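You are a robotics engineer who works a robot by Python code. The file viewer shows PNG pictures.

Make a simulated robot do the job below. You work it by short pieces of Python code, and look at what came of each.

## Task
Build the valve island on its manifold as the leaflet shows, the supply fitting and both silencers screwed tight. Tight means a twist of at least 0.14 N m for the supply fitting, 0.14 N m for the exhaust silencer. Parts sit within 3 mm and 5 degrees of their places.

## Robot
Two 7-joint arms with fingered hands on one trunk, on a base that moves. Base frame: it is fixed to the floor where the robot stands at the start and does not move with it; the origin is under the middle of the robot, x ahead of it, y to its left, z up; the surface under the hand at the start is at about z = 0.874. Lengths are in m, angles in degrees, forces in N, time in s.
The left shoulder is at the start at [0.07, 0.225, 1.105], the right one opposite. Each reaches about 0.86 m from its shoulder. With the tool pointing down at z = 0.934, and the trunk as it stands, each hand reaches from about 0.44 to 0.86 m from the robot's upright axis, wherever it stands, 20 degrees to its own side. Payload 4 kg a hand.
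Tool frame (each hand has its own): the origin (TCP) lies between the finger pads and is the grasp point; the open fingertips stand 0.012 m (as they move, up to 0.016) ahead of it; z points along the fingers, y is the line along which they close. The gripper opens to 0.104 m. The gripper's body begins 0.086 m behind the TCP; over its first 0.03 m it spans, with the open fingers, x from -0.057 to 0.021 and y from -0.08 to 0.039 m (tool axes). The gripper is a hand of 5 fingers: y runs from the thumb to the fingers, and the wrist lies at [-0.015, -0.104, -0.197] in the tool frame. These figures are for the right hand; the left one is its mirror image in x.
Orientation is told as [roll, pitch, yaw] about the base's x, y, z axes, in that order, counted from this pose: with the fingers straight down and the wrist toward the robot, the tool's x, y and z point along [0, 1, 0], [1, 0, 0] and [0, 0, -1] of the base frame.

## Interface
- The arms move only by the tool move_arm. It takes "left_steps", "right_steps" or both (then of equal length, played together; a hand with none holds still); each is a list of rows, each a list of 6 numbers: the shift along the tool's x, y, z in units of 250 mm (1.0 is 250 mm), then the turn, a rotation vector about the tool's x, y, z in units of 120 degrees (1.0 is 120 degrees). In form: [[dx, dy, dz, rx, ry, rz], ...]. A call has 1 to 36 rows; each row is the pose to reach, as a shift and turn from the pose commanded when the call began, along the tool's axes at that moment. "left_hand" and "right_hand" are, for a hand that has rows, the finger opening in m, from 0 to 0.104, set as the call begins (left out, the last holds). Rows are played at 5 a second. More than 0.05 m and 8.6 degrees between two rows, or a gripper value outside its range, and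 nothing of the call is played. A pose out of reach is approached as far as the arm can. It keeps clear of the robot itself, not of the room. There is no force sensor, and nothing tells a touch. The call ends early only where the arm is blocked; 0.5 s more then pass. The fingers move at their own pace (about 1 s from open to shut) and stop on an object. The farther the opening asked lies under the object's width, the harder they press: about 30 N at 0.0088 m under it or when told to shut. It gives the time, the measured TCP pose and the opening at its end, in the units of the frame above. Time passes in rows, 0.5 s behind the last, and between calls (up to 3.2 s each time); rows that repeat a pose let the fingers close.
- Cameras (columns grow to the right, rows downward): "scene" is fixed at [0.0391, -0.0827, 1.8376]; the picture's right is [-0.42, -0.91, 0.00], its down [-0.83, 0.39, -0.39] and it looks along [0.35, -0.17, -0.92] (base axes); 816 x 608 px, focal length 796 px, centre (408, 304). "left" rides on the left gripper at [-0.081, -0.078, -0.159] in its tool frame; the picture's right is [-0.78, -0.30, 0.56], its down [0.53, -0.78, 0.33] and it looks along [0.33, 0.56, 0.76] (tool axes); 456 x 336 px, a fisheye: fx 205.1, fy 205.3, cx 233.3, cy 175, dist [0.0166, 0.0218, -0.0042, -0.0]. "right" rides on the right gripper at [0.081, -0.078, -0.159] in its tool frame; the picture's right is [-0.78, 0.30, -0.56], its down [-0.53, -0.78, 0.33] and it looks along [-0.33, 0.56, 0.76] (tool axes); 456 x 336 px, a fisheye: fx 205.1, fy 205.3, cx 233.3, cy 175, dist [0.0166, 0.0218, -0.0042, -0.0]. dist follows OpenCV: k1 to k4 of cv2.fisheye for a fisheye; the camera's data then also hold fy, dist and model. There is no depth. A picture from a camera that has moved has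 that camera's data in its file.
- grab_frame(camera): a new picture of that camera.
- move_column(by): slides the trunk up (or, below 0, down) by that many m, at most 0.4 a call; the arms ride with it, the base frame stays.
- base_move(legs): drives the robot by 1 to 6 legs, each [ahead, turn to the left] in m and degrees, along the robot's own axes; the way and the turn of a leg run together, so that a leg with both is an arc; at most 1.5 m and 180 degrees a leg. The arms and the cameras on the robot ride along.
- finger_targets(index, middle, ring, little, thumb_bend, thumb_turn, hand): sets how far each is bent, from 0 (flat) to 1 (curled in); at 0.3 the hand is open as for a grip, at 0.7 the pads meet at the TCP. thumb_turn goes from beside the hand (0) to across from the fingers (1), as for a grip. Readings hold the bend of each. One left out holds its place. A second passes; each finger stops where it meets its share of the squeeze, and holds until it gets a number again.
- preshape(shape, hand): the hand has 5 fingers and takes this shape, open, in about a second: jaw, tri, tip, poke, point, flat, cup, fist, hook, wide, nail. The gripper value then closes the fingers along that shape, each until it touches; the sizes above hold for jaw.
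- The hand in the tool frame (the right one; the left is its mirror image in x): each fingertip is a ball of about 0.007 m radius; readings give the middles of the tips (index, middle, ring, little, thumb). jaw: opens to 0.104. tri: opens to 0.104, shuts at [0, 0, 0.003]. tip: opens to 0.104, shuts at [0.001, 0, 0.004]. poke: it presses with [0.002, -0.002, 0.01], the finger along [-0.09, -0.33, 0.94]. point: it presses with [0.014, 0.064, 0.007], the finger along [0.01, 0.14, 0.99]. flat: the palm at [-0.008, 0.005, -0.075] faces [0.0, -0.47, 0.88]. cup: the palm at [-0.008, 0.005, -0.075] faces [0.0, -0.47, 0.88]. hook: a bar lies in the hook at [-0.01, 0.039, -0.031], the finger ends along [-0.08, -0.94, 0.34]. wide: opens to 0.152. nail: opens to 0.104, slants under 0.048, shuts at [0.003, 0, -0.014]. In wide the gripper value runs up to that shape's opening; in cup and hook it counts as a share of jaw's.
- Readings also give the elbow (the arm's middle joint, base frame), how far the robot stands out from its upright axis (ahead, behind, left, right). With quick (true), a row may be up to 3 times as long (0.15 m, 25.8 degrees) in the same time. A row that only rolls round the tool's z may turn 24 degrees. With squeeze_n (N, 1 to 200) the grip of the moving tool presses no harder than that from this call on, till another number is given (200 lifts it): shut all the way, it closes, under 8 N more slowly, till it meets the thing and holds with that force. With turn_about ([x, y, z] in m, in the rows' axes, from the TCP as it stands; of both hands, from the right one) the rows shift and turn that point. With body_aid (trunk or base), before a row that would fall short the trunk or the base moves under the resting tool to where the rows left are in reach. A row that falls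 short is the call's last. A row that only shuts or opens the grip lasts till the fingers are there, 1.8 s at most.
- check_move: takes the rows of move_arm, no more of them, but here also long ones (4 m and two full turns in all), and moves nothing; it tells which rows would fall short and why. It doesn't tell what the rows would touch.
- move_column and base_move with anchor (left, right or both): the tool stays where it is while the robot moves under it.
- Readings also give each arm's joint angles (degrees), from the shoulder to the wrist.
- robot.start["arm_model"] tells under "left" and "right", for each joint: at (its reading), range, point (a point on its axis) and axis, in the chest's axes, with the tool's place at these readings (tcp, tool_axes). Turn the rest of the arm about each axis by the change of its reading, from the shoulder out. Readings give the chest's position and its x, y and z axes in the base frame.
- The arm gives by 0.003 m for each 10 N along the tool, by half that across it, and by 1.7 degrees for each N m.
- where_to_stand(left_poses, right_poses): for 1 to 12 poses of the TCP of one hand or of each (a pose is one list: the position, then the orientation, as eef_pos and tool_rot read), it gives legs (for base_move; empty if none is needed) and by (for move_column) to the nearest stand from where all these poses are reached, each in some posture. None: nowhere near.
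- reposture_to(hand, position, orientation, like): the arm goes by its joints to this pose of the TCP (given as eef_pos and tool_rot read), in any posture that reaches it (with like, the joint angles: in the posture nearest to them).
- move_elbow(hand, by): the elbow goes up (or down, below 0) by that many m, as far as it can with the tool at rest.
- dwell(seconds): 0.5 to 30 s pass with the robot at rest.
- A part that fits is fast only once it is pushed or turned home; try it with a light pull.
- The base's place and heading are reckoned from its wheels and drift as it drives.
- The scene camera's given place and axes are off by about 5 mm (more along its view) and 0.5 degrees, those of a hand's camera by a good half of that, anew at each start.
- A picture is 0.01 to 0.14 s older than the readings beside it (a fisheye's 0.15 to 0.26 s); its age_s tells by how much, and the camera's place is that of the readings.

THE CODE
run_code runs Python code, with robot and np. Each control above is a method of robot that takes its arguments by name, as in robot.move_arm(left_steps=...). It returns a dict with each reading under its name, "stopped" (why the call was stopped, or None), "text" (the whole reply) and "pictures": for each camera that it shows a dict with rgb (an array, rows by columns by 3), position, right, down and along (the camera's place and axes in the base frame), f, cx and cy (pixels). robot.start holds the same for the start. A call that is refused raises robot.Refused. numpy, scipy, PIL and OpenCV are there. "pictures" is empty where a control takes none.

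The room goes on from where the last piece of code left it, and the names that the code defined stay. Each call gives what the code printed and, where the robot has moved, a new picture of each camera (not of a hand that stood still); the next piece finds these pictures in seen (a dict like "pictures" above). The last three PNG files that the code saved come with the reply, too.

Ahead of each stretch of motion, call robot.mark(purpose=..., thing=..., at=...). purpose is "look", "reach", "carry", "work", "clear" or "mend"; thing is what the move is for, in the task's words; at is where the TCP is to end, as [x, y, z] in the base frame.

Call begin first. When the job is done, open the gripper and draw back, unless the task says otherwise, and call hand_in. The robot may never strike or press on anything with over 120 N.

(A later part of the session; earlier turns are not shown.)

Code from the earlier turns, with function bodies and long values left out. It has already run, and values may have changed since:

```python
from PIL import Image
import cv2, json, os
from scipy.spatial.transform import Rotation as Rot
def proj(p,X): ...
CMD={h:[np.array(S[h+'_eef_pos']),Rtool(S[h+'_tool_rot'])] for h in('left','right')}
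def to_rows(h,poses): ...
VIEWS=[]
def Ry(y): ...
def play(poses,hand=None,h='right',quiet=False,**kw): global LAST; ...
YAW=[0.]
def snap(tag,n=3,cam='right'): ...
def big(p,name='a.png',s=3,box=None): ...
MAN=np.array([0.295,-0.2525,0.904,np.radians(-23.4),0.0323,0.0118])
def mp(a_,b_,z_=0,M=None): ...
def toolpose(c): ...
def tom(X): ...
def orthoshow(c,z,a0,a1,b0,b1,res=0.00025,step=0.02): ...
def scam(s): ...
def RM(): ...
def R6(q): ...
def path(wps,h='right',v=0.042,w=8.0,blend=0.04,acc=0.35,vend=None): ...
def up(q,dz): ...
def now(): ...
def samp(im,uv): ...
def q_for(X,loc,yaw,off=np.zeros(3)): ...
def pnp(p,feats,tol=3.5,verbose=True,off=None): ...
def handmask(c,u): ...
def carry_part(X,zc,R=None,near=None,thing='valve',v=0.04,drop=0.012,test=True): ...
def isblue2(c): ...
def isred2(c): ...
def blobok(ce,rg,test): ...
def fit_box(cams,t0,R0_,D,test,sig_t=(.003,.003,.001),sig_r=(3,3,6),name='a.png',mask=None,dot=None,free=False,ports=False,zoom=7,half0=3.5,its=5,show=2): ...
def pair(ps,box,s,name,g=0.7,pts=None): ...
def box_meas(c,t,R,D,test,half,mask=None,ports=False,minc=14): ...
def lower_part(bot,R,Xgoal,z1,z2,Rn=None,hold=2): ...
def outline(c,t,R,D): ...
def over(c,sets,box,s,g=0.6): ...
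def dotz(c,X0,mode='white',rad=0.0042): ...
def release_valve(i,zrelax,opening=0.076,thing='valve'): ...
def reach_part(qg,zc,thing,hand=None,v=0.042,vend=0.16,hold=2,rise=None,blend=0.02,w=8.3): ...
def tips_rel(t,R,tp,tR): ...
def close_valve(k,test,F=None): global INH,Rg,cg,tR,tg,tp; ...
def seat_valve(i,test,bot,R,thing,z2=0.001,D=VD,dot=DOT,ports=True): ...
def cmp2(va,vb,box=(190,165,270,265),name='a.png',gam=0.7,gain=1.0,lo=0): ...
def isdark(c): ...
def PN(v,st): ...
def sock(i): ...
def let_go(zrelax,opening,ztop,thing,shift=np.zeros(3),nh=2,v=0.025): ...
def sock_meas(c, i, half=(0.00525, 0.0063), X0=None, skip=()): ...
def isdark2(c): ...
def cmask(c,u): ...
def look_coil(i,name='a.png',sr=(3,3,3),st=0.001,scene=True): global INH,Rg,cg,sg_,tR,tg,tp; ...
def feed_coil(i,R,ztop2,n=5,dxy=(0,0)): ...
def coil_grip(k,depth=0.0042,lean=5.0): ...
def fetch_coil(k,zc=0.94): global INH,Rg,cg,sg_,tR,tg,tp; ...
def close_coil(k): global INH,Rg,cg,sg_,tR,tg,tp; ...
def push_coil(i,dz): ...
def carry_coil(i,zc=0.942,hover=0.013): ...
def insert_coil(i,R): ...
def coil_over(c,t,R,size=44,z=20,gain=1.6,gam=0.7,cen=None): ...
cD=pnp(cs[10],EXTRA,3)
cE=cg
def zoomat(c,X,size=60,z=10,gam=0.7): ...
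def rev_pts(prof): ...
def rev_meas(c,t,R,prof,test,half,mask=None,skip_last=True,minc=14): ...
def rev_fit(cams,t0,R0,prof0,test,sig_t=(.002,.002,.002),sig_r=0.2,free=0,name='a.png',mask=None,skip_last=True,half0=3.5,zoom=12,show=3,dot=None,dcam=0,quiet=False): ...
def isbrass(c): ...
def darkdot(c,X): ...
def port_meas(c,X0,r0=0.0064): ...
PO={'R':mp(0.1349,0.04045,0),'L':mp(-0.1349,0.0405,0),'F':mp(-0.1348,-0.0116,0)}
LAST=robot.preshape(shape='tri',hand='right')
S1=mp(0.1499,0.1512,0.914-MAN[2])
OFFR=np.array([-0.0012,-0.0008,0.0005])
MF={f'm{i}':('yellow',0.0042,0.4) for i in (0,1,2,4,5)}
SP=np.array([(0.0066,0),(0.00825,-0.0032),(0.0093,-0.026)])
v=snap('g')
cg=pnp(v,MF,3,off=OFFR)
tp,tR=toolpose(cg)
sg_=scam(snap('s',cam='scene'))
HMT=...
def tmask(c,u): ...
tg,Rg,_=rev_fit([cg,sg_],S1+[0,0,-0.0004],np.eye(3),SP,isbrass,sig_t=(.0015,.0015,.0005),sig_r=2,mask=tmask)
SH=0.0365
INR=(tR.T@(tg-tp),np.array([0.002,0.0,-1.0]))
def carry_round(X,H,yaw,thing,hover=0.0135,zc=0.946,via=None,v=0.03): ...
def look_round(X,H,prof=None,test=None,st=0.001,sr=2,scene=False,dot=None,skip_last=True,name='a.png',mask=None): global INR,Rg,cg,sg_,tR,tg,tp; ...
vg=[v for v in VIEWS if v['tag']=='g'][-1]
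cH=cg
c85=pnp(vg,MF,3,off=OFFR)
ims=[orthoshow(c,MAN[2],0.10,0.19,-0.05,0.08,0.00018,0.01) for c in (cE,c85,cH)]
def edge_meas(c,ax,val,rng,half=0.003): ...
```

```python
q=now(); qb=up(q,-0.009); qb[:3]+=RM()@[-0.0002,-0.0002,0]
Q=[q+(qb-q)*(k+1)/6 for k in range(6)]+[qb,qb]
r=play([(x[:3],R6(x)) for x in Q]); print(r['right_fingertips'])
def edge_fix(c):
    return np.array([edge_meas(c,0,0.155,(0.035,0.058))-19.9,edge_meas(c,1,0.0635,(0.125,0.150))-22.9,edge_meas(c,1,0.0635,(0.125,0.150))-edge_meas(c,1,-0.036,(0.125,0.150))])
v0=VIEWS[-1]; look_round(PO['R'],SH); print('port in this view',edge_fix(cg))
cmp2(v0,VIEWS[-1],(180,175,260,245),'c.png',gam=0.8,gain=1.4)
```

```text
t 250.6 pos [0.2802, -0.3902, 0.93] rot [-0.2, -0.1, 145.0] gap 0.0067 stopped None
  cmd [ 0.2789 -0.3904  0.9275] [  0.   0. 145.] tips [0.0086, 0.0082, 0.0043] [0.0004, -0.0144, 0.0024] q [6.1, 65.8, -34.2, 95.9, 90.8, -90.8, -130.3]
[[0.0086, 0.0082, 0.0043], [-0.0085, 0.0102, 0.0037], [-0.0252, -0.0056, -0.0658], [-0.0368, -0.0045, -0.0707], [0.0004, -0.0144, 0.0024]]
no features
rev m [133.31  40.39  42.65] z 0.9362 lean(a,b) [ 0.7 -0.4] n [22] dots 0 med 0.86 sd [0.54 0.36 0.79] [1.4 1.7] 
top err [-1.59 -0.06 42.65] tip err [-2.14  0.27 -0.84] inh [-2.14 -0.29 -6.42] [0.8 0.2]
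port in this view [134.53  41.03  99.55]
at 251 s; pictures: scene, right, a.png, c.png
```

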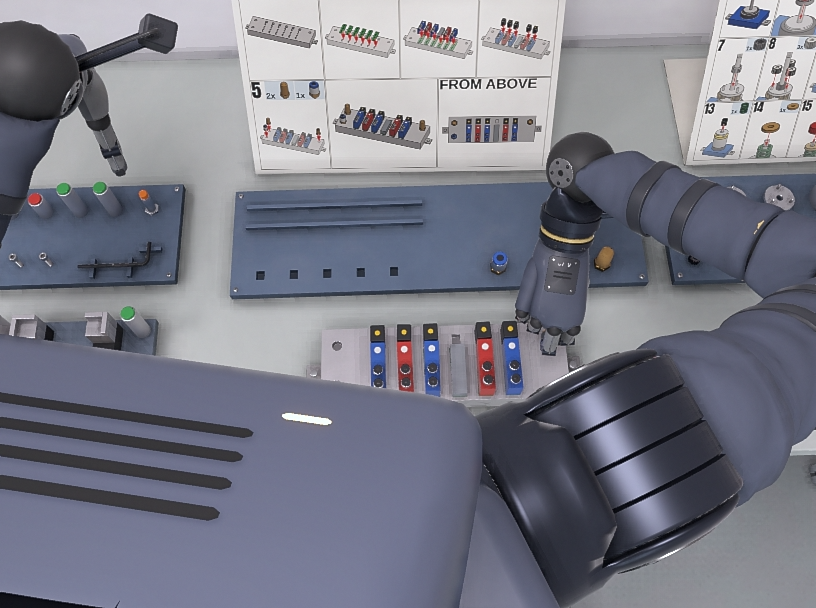

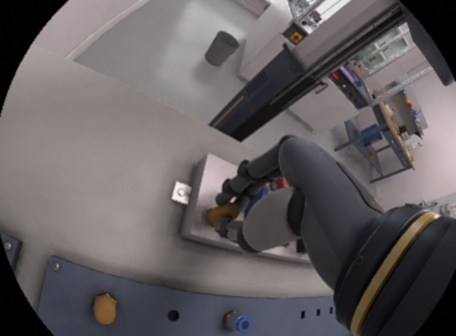

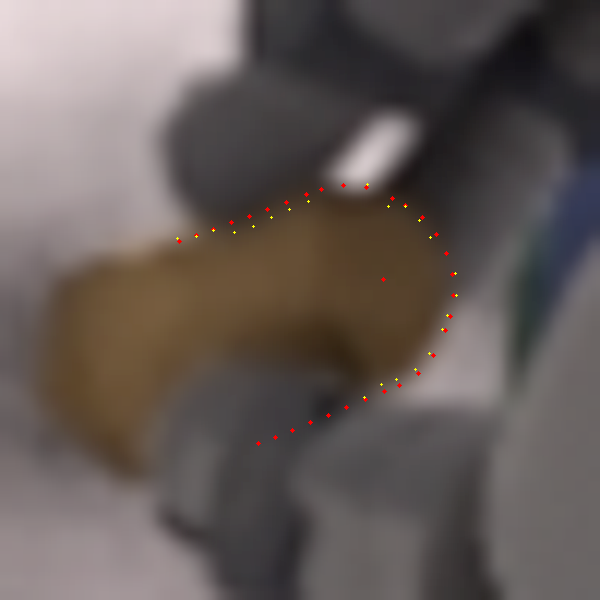

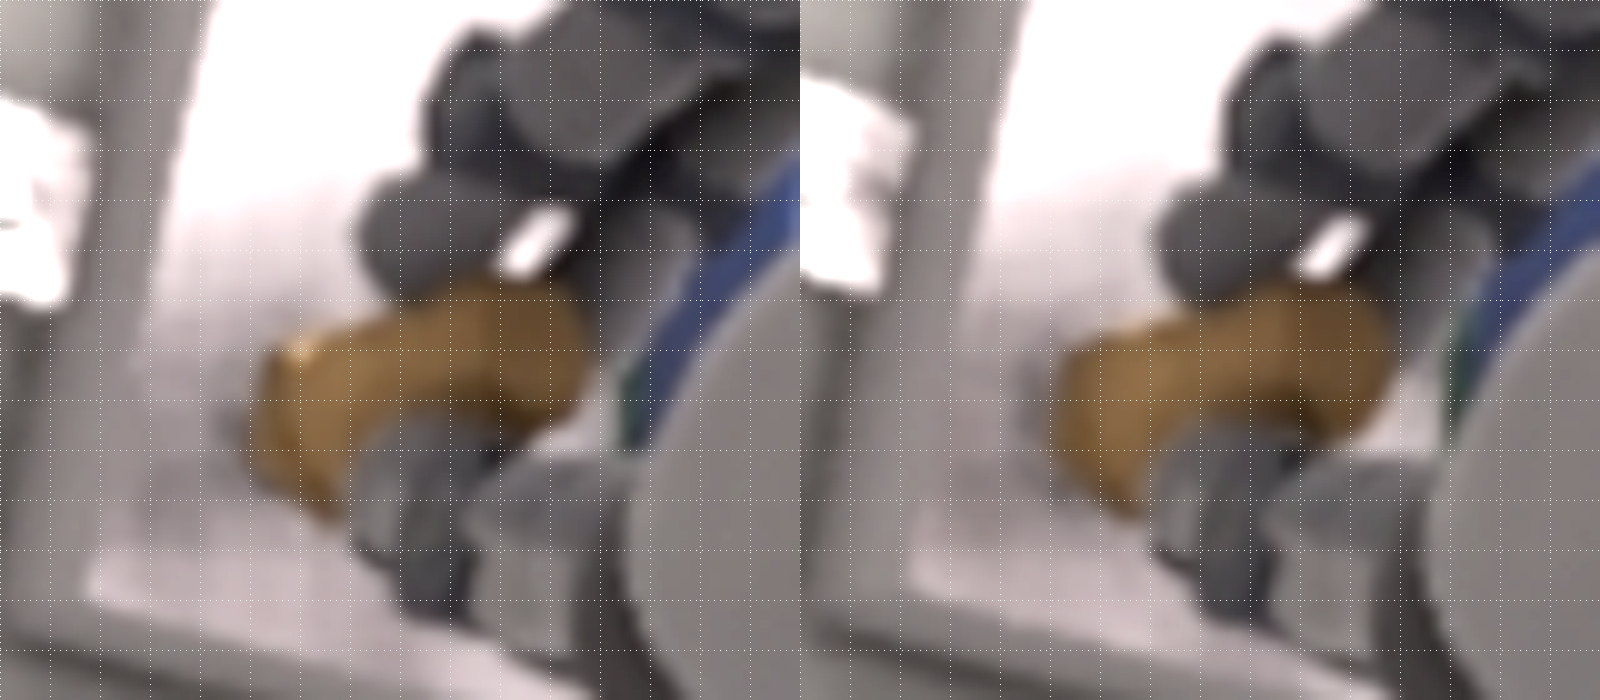

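```python
pf=edge_fix(cg); true_tp=tp+RM()@np.r_[(tom(PO['R'])[:2]-pf[:2]/1000),0]; off145=true_tp-CMD['right'][0]; print(off145*1000)
CH=np.array([-0.0011,-0.0009,0.003])
print('axis now',tom(true_tp+tR@CH)*1000)
def offy(y,tab): 
    ys=sorted(tab); return np.array([np.interp(y,ys,[tab[k][j] for k in ys]) for j in range(2)]+[0])
OFT={'R':{145:off145[:2],66:np.array([-0.0011,-0.001]),-23:np.array([-0.0004,-0.0004]),-60:np.array([-0.0003,-0.0003])}}
def stroke(key,y1,z1=None,ch=None,step=8.3,hand=None,thing='exhaust silencer',purpose='work',hold=1,lead=0,**kw):
    q=now(); y0=q[3]; ch=CH if ch is None else ch; z1=q[2] if z1 is None else z1
    L=abs(y1-y0)/step; n=1
    while True:
        k=np.arange(n); st=np.minimum(1,np.minimum((k+1)*0.5,(n-k)*0.5))
        if st.sum()>=L: break
        n+=1
    s=np.cumsum(st)/st.sum(); Q=[]
    ideal=lambda y:(PO[key]-Ry(y)@ch-offy(y,OFT[key]))[:2]
    e0=q[:2]-ideal(y0)
    for u in s:
        y=y0+(y1-y0)*u; Q.append(np.r_[ideal(y)+e0*max(0,1-abs(y-y0)/40),q[2]+(z1-q[2])*u,y,q[4:]*(1-u)])
    Q=[q]*lead+Q+[Q[-1]]*hold
    robot.mark(purpose=purpose,thing=thing,at=list(map(float,Q[-1][:3])))
    r=play([(x[:3],R6(x)) for x in Q],hand=hand,**kw); YAW[0]=y1; return r
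print('start offset',(now()[:2]-(PO['R']-Ry(145)@CH-offy(145,OFT['R']))[:2])*1000)
r=stroke('R',66,hold=2); print(r['right_fingertips'])
v0=VIEWS[-1]; INR=(np.array([-0.0012,-0.0009,-0.0066]),np.array([0,0,-1.])); look_round(PO['R'],SH,scene=True); print(edge_fix(cg))
cmp2(v0,VIEWS[-1],(180,175,260,245),'c.png',gam=0.8,gain=1.4); big(VIEWS[-1],'b.png',3)
```

```text
[-1.1386 -1.0448  2.2614]
axis now [134.8189  40.2049  33.231 ]
start offset [-0.1951  0.172 ]
t 253.3 pos [0.2796, -0.3894, 0.9299] rot [0.1, -0.1, 66.3] gap 0.0072 stopped None
  cmd [ 0.2798 -0.389   0.9275] [ 0.  0. 66.] tips [0.0085, 0.0068, 0.0045] [0.0012, -0.0148, 0.0032] q [-38.9, 89.3, -16.6, 105.4, 140.6, -24.1, -104.8]
[[0.0085, 0.0068, 0.0045], [-0.0085, 0.0102, 0.0037], [-0.0252, -0.0056, -0.0658], [-0.0368, -0.0045, -0.0707], [0.0012, -0.0148, 0.0032]]
pnp n 8 rms 0.1 tool-cmd [-0.81 -0.9   0.63]
rev m [134.2   41.27  42.28] z 0.9359 lean(a,b) [-2.  -1.8] n [23, 7] dots 0 med 0.48 sd [0.25 0.26 0.43] [1.3 1.2] 
top err [-0.7   0.82 42.28] tip err [ 0.84  2.2  -1.17] inh [-1.69 -0.4  -7.69] [1.9 2. ]
[135.33  40.99  99.88]
at 253 s; pictures: scene, right, a.png, c.png, b.png
```

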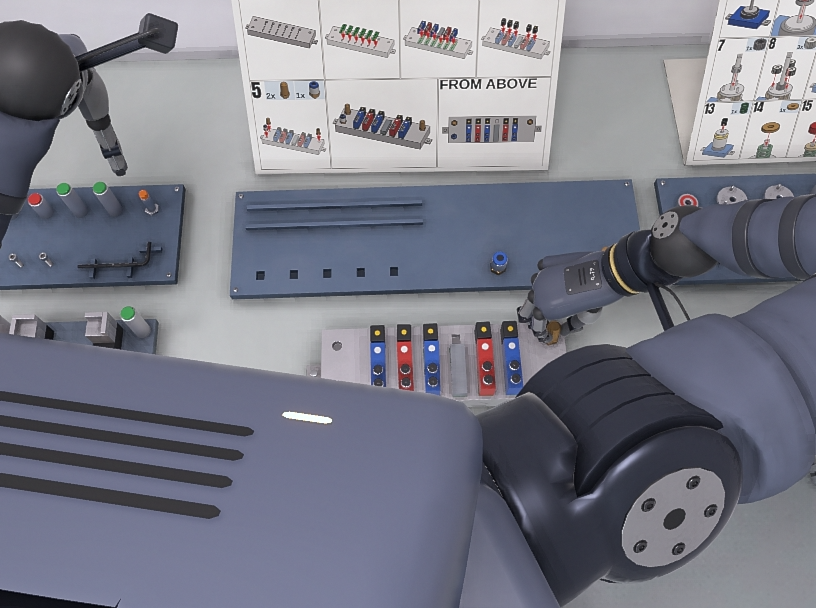

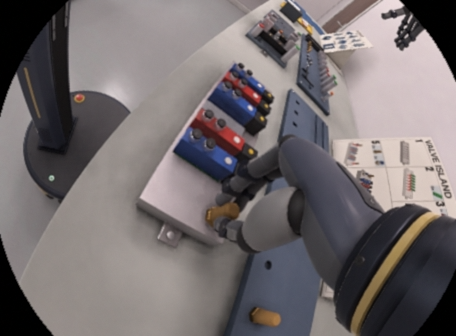

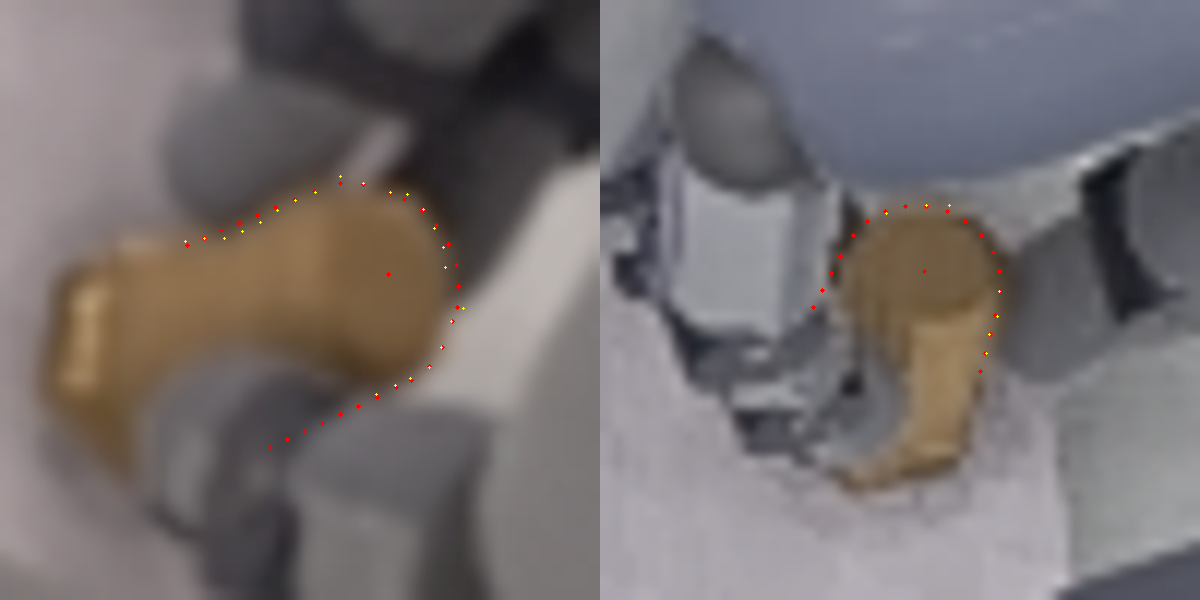

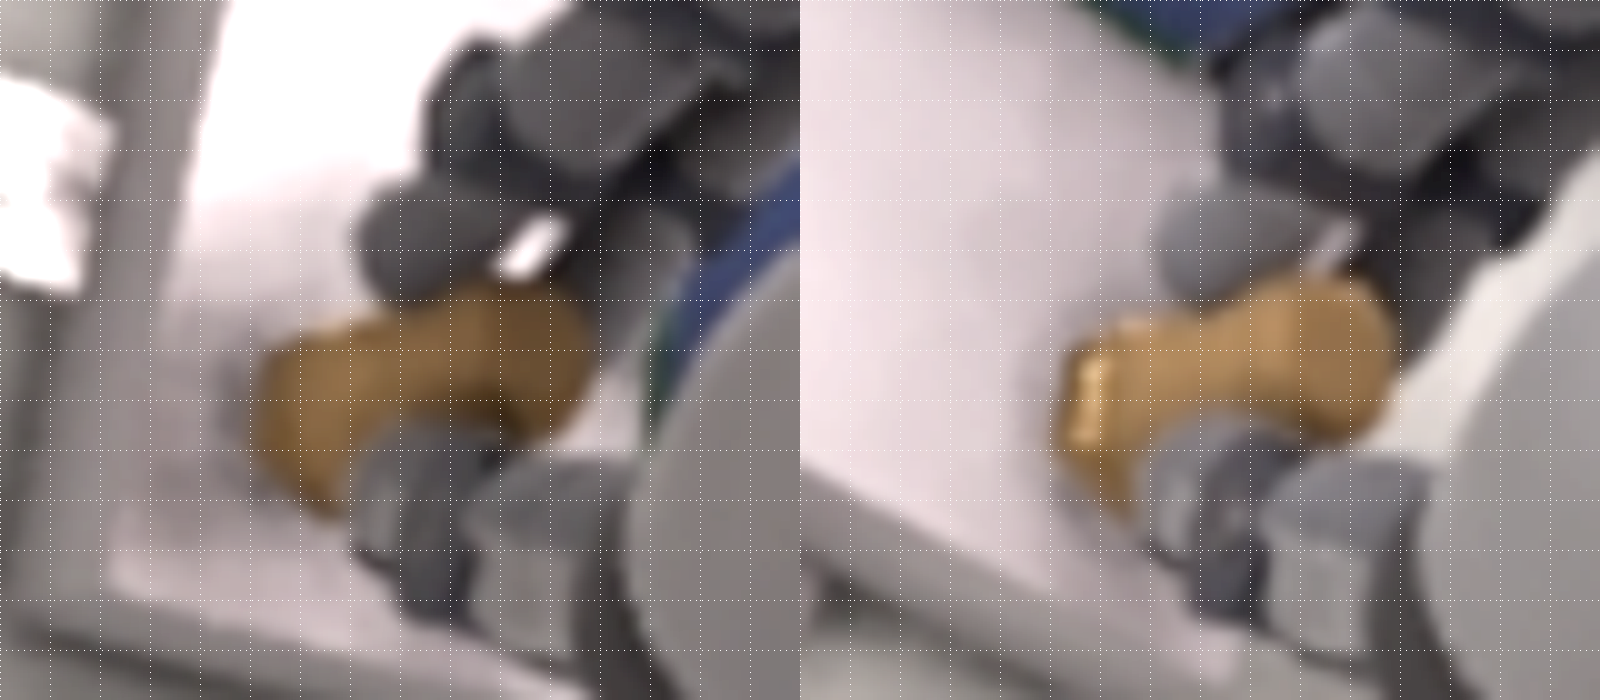

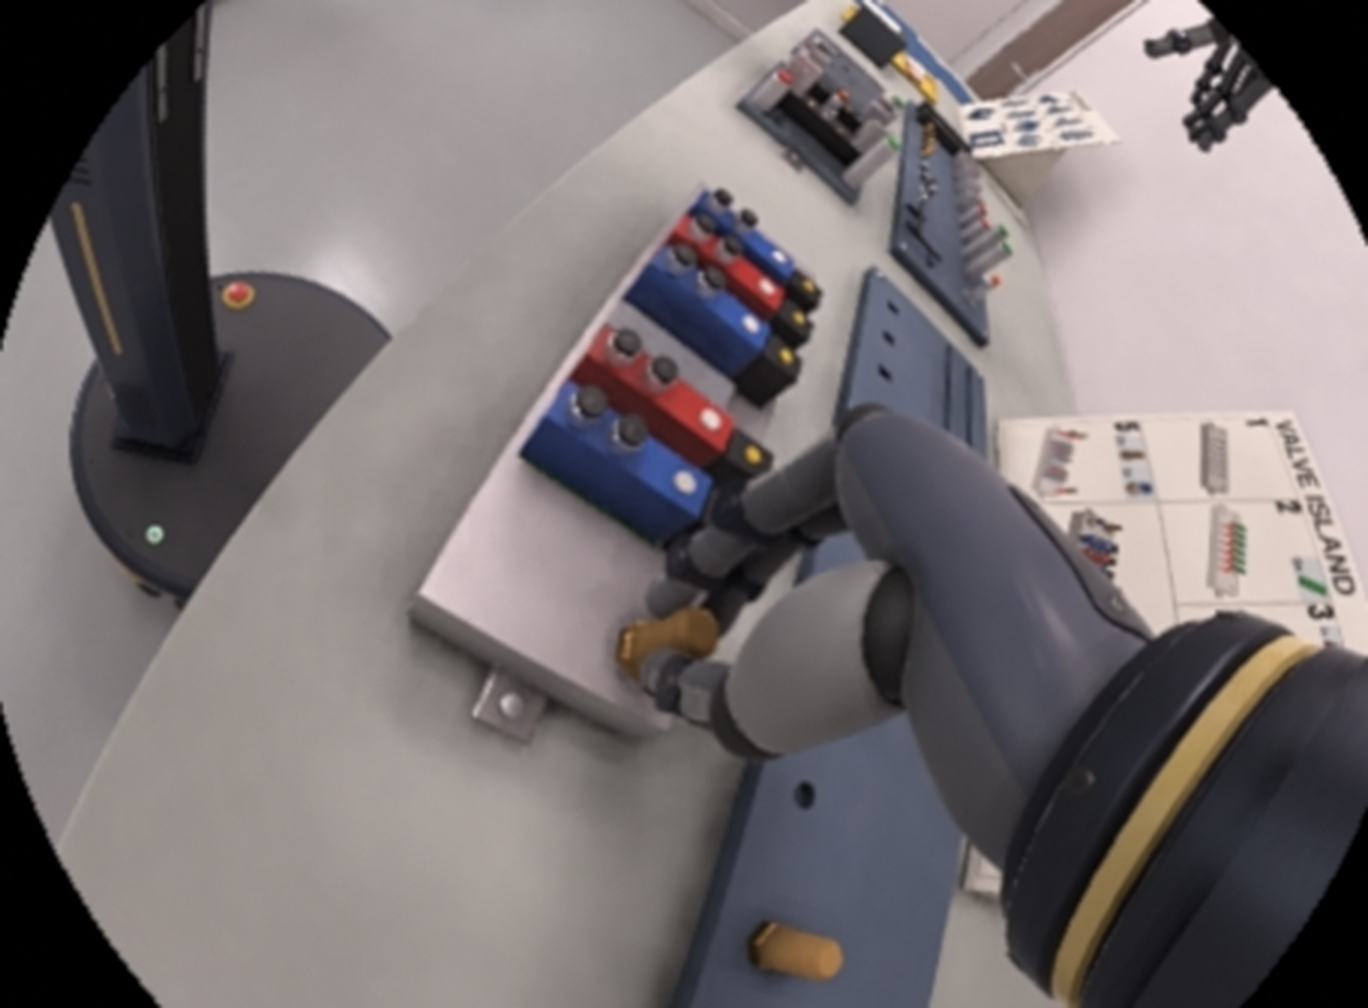

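```python
W=[np.r_[now()[:3],y,0,0] for y in np.arange(58,-60,-8)]
print(robot.check_move(right_steps=to_rows('right',[(x[:3],R6(x)) for x in W]))['text'][:100])
r=stroke('R',-55,hold=2); print(r['right_fingertips'])
v0=VIEWS[-1]; look_round(PO['R'],SH,scene=False); print(tp)
cmp2(v0,VIEWS[-1],(180,175,260,245),'c.png',gam=0.8,gain=1.4); big(VIEWS[-1],'b.png',3)
```

```text
every row is in reach
right fingertips at the last pose, as now bent (base frame): [[0.291, -0.389, 
t 258.9 pos [0.2819, -0.3906, 0.9286] rot [0.3, -0.1, -54.9] gap 0.007 stopped None
  cmd [ 0.281  -0.3911  0.9275] [  0.   0. -55.] tips [0.0092, 0.007, 0.0047] [-0.0001, -0.0139, 0.0021] q [-35.5, 10.5, 13.0, 128.4, -13.7, -71.7, 55.3]
[[0.0092, 0.007, 0.0047], [-0.0073, 0.0113, 0.004], [-0.0252, -0.0056, -0.0658], [-0.0368, -0.0045, -0.0707], [-0.0001, -0.0139, 0.0021]]
pnp n 6 rms 0.21 tool-cmd [0.56 0.37 0.94]
rev m [134.9   41.9   42.91] z 0.9365 lean(a,b) [-0.2  1.9] n [23] dots 0 med 0.51 sd [0.6  0.22 0.79] [1.1 1.9] 
top err [-0.    1.45 42.91] tip err [ 0.12  0.03 -0.56] inh [-1.39  0.39 -8.02] [1.5 1.6]
[ 0.2816 -0.3907  0.9285]
at 259 s; pictures: scene, right, a.png, c.png, b.png
```

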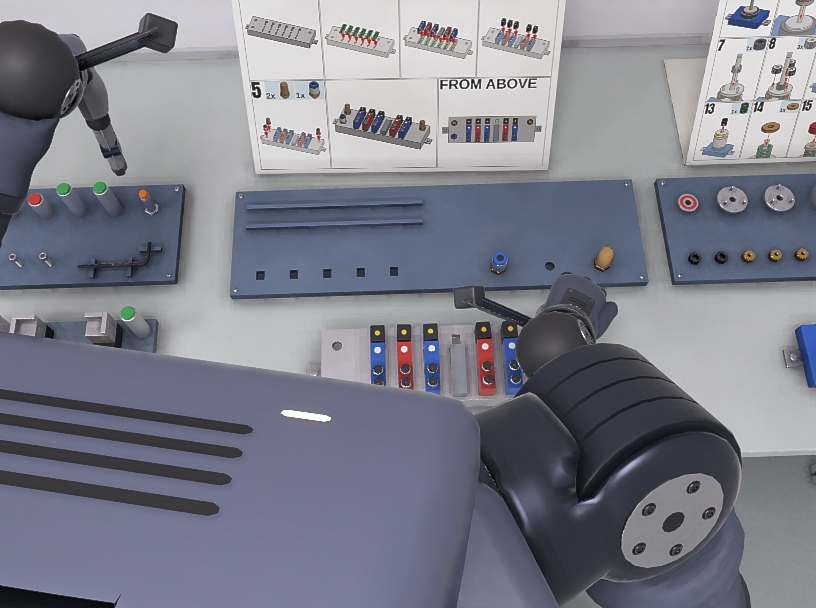

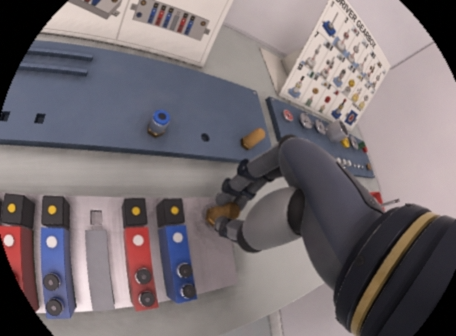

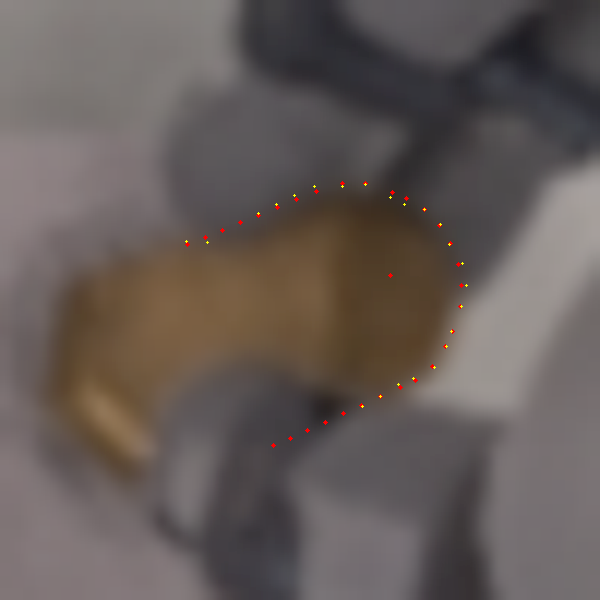

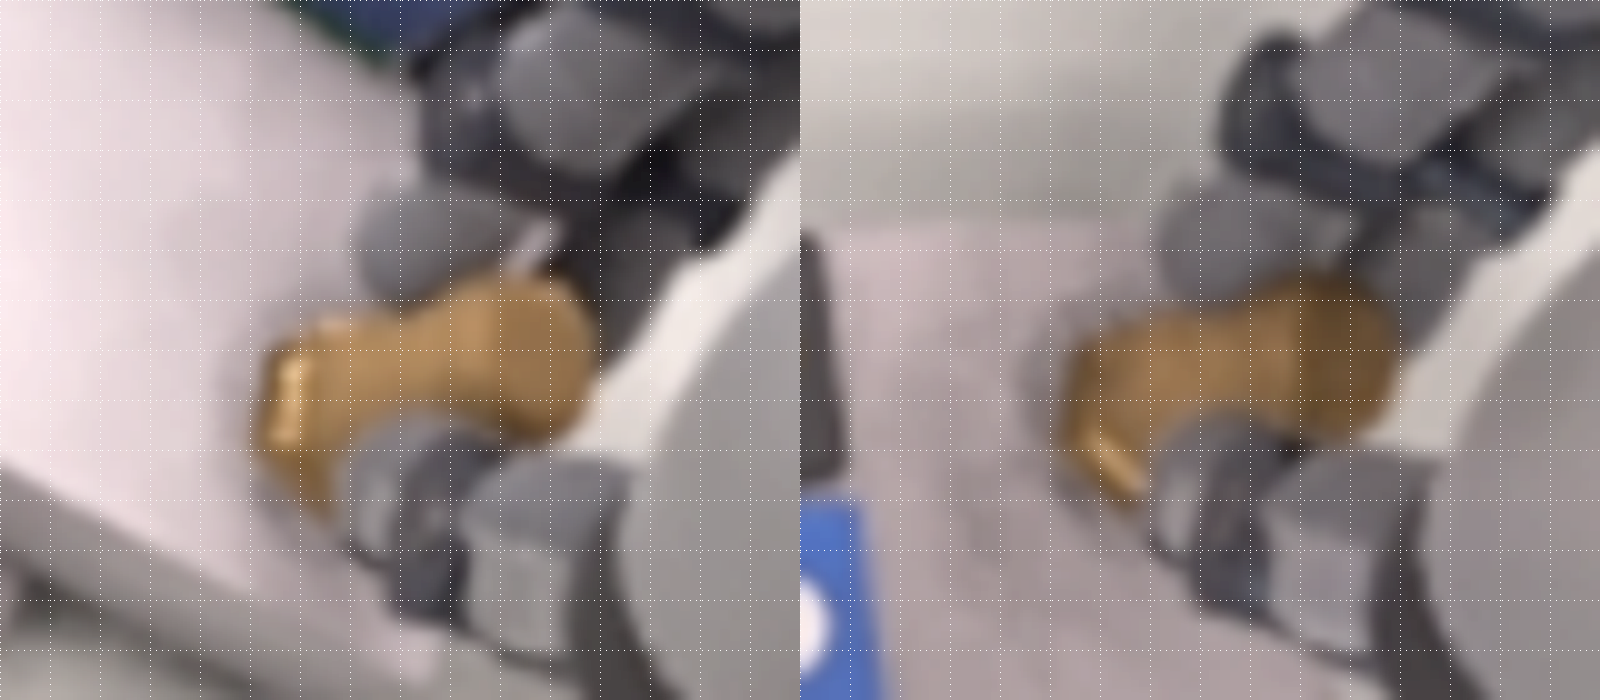

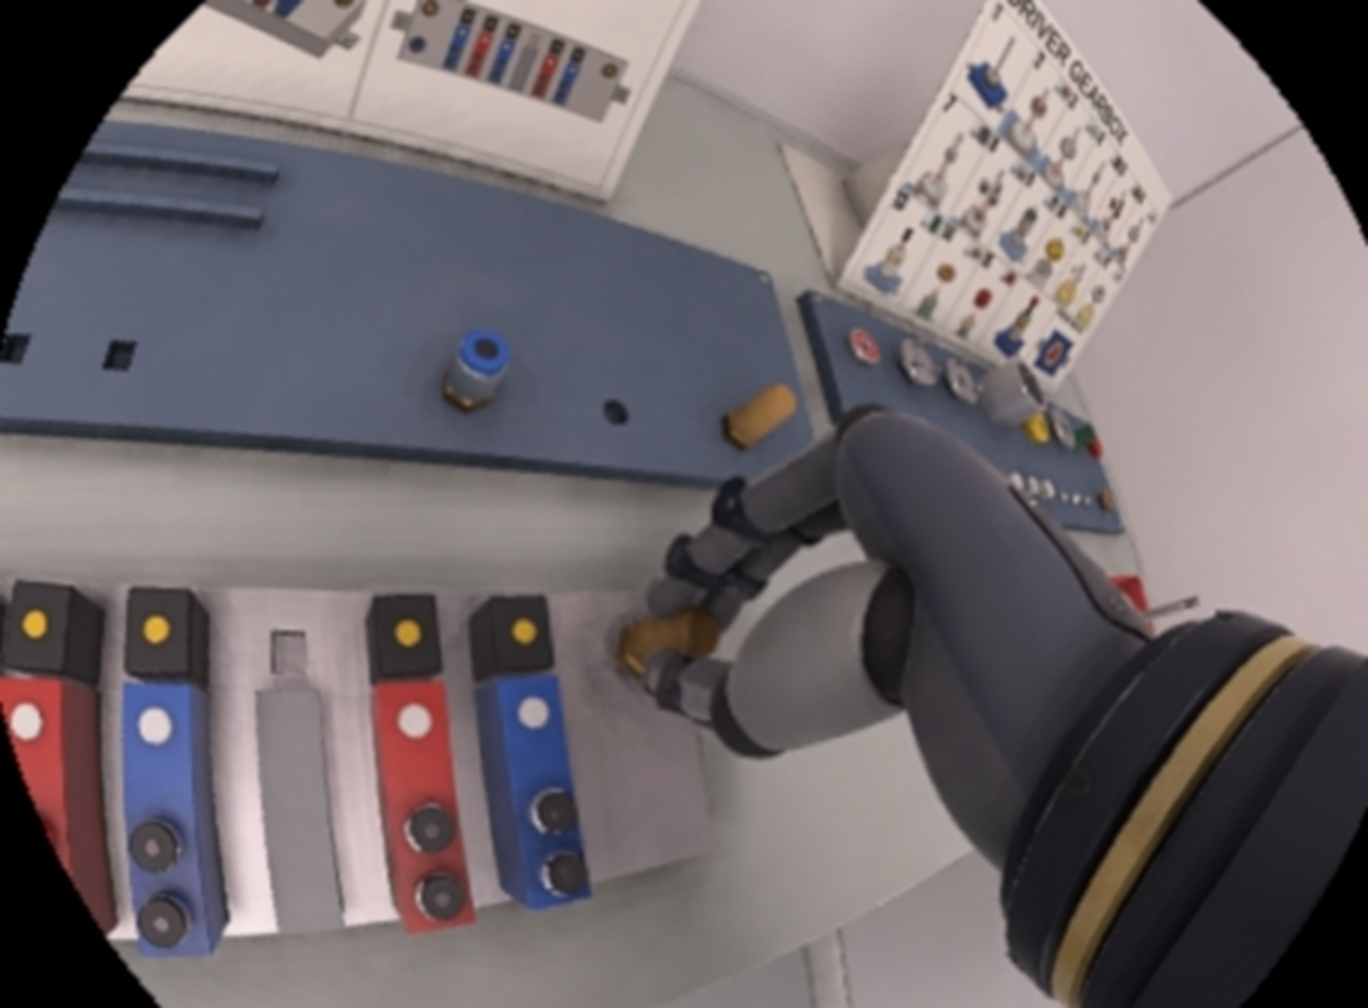

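```python
OFT['R'].update({-55:np.array([0.0003,0.0002])}); OFT['R'].pop(-60)
def wind_back(key,y1,z1,opening=0.036,step=17,thing='exhaust silencer',ch=None,hold=2):
    q=now(); y0=q[3]; ch=CH if ch is None else ch; ya=y1-8
    L=abs(ya-y0)/step; n=1
    while True:
        k=np.arange(n); st=np.minimum(1,np.minimum((k+1)*0.45,(n-k)*0.35+0.35))
        if st.sum()>=L: break
        n+=1
    Q=[q,q]
    for u in np.cumsum(st)/st.sum(): x=q.copy(); x[3]=y0+(ya-y0)*u; Q.append(x)
    e=np.r_[(PO[key]-Ry(y1)@ch-offy(y1,OFT[key]))[:2],z1,y1,0,0]
    Q+=[Q[-1]+(e-Q[-1])*0.7]+[e]*hold
    tx=robot.check_move(right_steps=to_rows('right',[(x[:3],R6(x)) for x in Q]))['text']; assert tx.startswith('every row'),tx
    robot.mark(purpose='reach',thing=thing,at=list(map(float,e[:3])))
    r=play([(x[:3],R6(x)) for x in Q],hand=opening); YAW[0]=y1; return r
r=wind_back('R',145,0.9268); print(r['right_fingertips'])
v=snap('o'); big(v,'b.png',10,(180,160,280,260)); sg_=scam(snap('s',cam='scene')); big(sg_,'c.png',12,(500,290,600,370))
```

```text
Traceback (most recent call last):
  File "code146", line 16, in <module>
    r=wind_back('R',145,0.9268); print(r['right_fingertips'])
  File "code146", line 13, in wind_back
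    tx=robot.check_move(right_steps=to_rows('right',[(x[:3],R6(x)) for x in Q]))['text']; assert tx.startswith('every row'),tx
                                                                                                 ~~~~~~~~~~~~~^^^^^^^^^^^^^
AssertionError: right hand would fall short: row 14, 15, 16, 17, 18 (row 14: the arm would meet the robot's body; short by 0.001 m and 93.0 degrees; another posture of the arm reaches the last pose; with body_aid the robot looks for a place from which the rows are in reach)
right fingertips at the last pose, as now bent (base frame): [[0.267, -0.393, 0.923], [0.275, -0.378, 0.923], [0.297, -0.373, 0.993], [0.304, -0.363, 0.998], [0.29, -0.399, 0.924]]
at 259 s; pictures: scene
```

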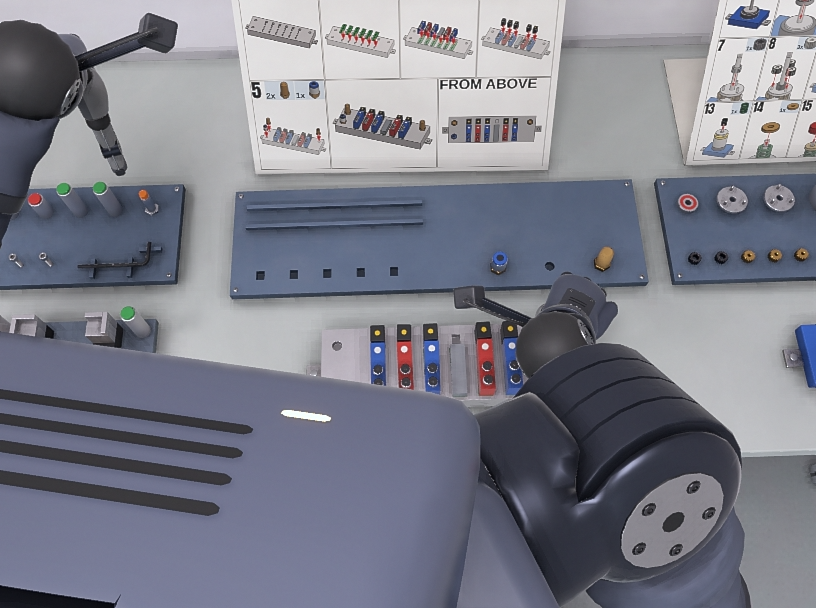

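```python
to_rows_old=to_rows
def to_rows(h,poses):
    rows=np.array(to_rows_old(h,poses),float); prev=np.zeros(3)
    for r_ in rows:
        w=r_[3:]; n=np.linalg.norm(w)
        if n>1e-6:
            alt=w*(1-3.0/n)
            if np.linalg.norm(alt-prev)<np.linalg.norm(w-prev): r_[3:]=alt
        prev=r_[3:].copy()
    return rows.tolist()
q=now(); W=[np.r_[q[:3],y,0,0] for y in np.arange(-38,150,17)]
rows=to_rows('right',[(x[:3],R6(x)) for x in W]); print(np.round(rows,3)); print(robot.check_move(right_steps=rows)['text'][:300])
```

```text
[[ 0.     0.     0.     0.     0.    -0.142]
 [ 0.     0.     0.     0.     0.    -0.283]
 [ 0.     0.     0.     0.     0.    -0.425]
 [ 0.     0.     0.     0.     0.    -0.567]
 [ 0.     0.     0.     0.     0.    -0.708]
 [ 0.     0.     0.    -0.    -0.    -0.85 ]
 [ 0.     0.     0.    -0.    -0.    -0.992]
 [ 0.     0.     0.    -0.    -0.    -1.133]
 [ 0.     0.     0.    -0.    -0.    -1.275]
 [ 0.     0.     0.    -0.    -0.    -1.417]
 [ 0.     0.     0.    -0.    -0.    -1.558]
 [ 0.     0.     0.    -0.    -0.    -1.7  ]]
every row is in reach
right fingertips at the last pose, as now bent (base frame): [[0.269, -0.395, 0.924], [0.276, -0.379, 0.924], [0.298, -0.372, 0.994], [0.304, -0.362, 0.999], [0.293, -0.398, 0.925]]
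at 259 s; pictures: scene
```

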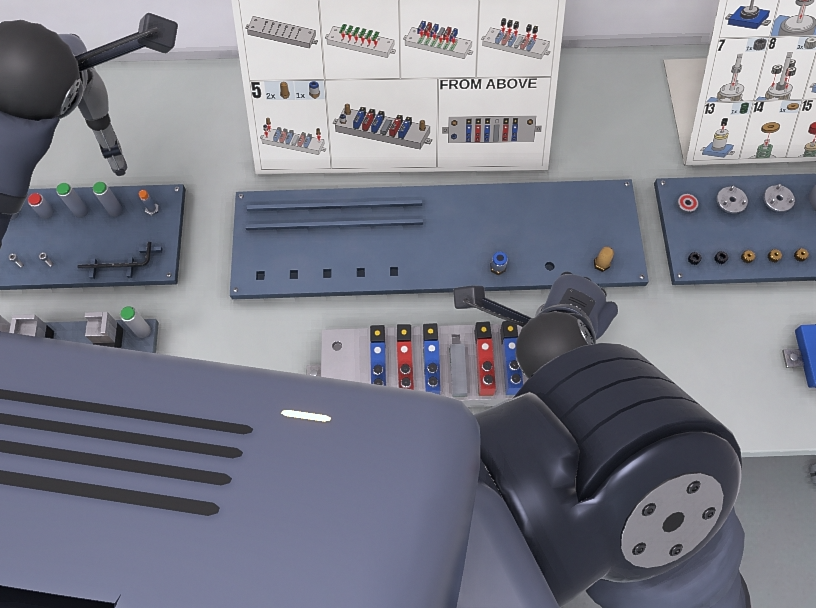

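```python
r=wind_back('R',145,0.9268); print(r['right_fingertips'])
v=snap('o'); big(v,'b.png',10,(180,160,280,260)); sg_=scam(snap('s',cam='scene')); big(sg_,'c.png',12,(500,290,600,370))
cg=pnp(v,{},3,off=OFFR); tp,tR=toolpose(cg); pf=edge_fix(cg); print(pf)
Xv=mp(pf[0]/1000,pf[1]/1000,0)
tg,Rg,_=rev_fit([cg],Xv+[0,0,0.042],np.eye(3),SP,isbrass,sig_t=(.0004,.0004,.003),sig_r=1,mask=handmask)
```

```text
t 264.5 pos [0.2803, -0.3907, 0.9276] rot [0.1, 0.1, 145.1] gap 0.0352 stopped None
  cmd [ 0.2791 -0.3906  0.9268] [  0.   0. 145.] tips [0.0091, 0.0245, 0.0042] [-0.0003, -0.0272, 0.0033] q [3.8, 63.7, -30.3, 95.7, 88.4, -92.9, -130.3]
[[0.0091, 0.0245, 0.0042], [-0.0075, 0.0244, 0.0035], [-0.0244, -0.0073, -0.0554], [-0.0356, -0.0093, -0.0624], [-0.0003, -0.0272, 0.0033]]
no features
[137.63  40.12  99.8 ]
rev m [136.19  41.98  47.07] z 0.9406 lean(a,b) [ 0.5 -0.6] n [31] dots 0 med 0.42 sd [0.33 0.24 0.59] [0.7 0.9]
at 265 s; pictures: scene, right, b.png, c.png, a.png
```

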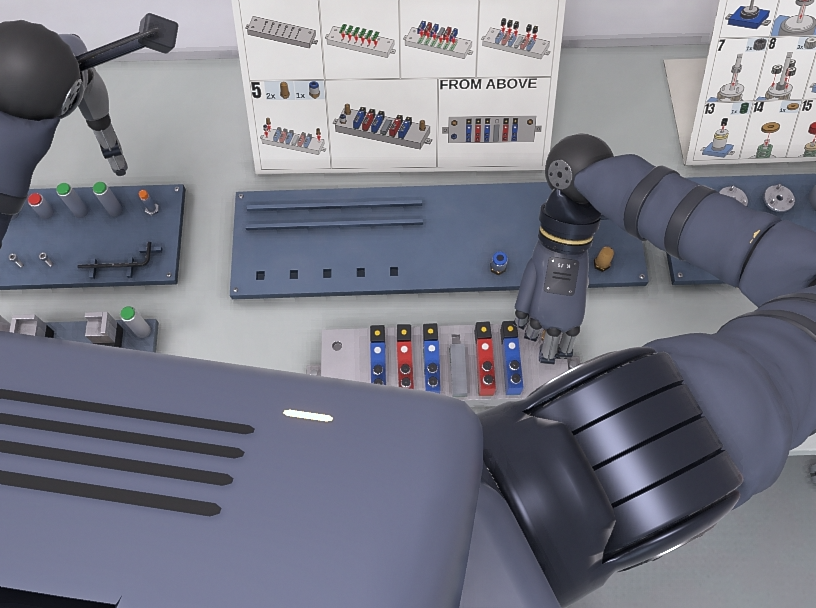

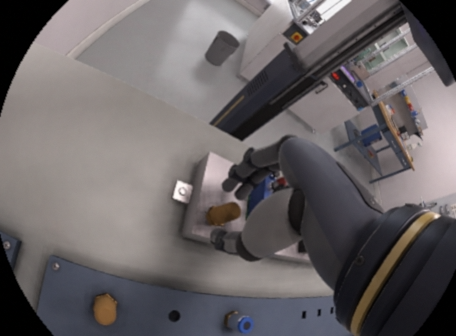

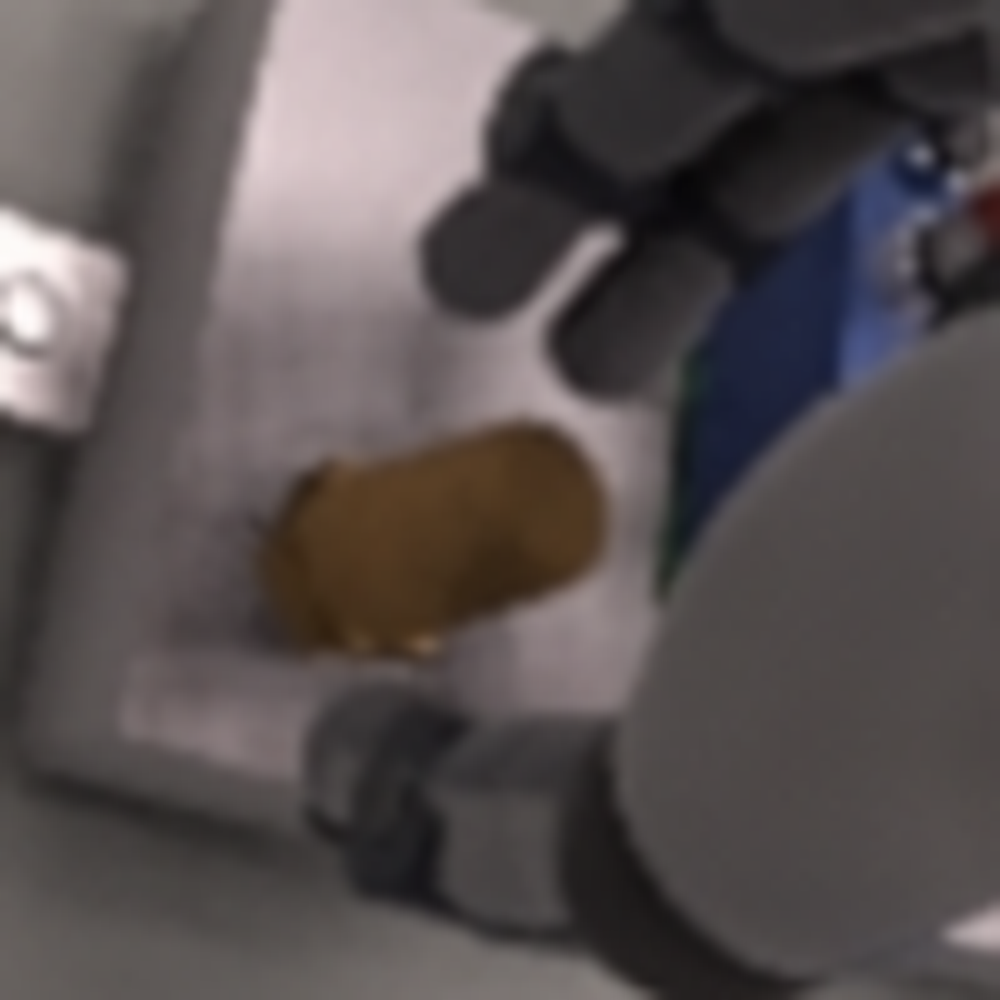

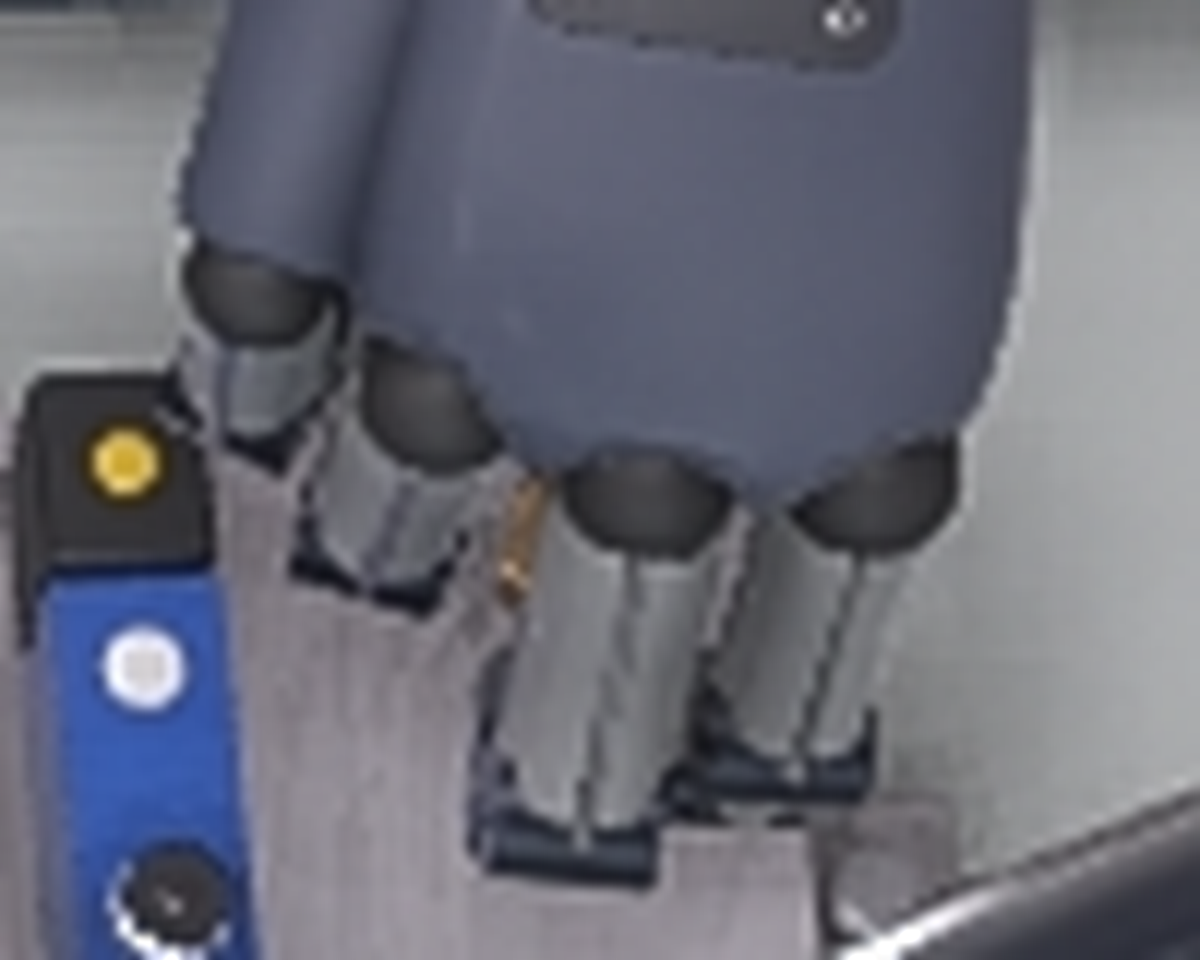

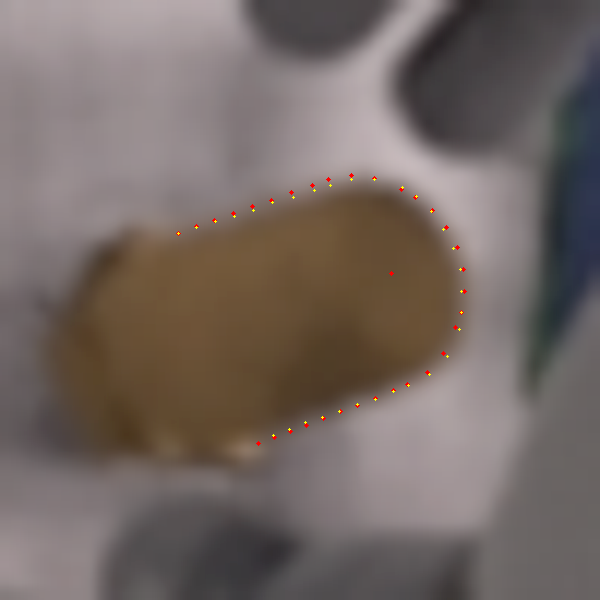

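```python
import inspect
vA=snap('pre2'); big(vA,'a.png',3)
sA=snap('s',cam='scene'); big(sA,'b.png',1)
```

```text
at 265 s; pictures: a.png, b.png
```

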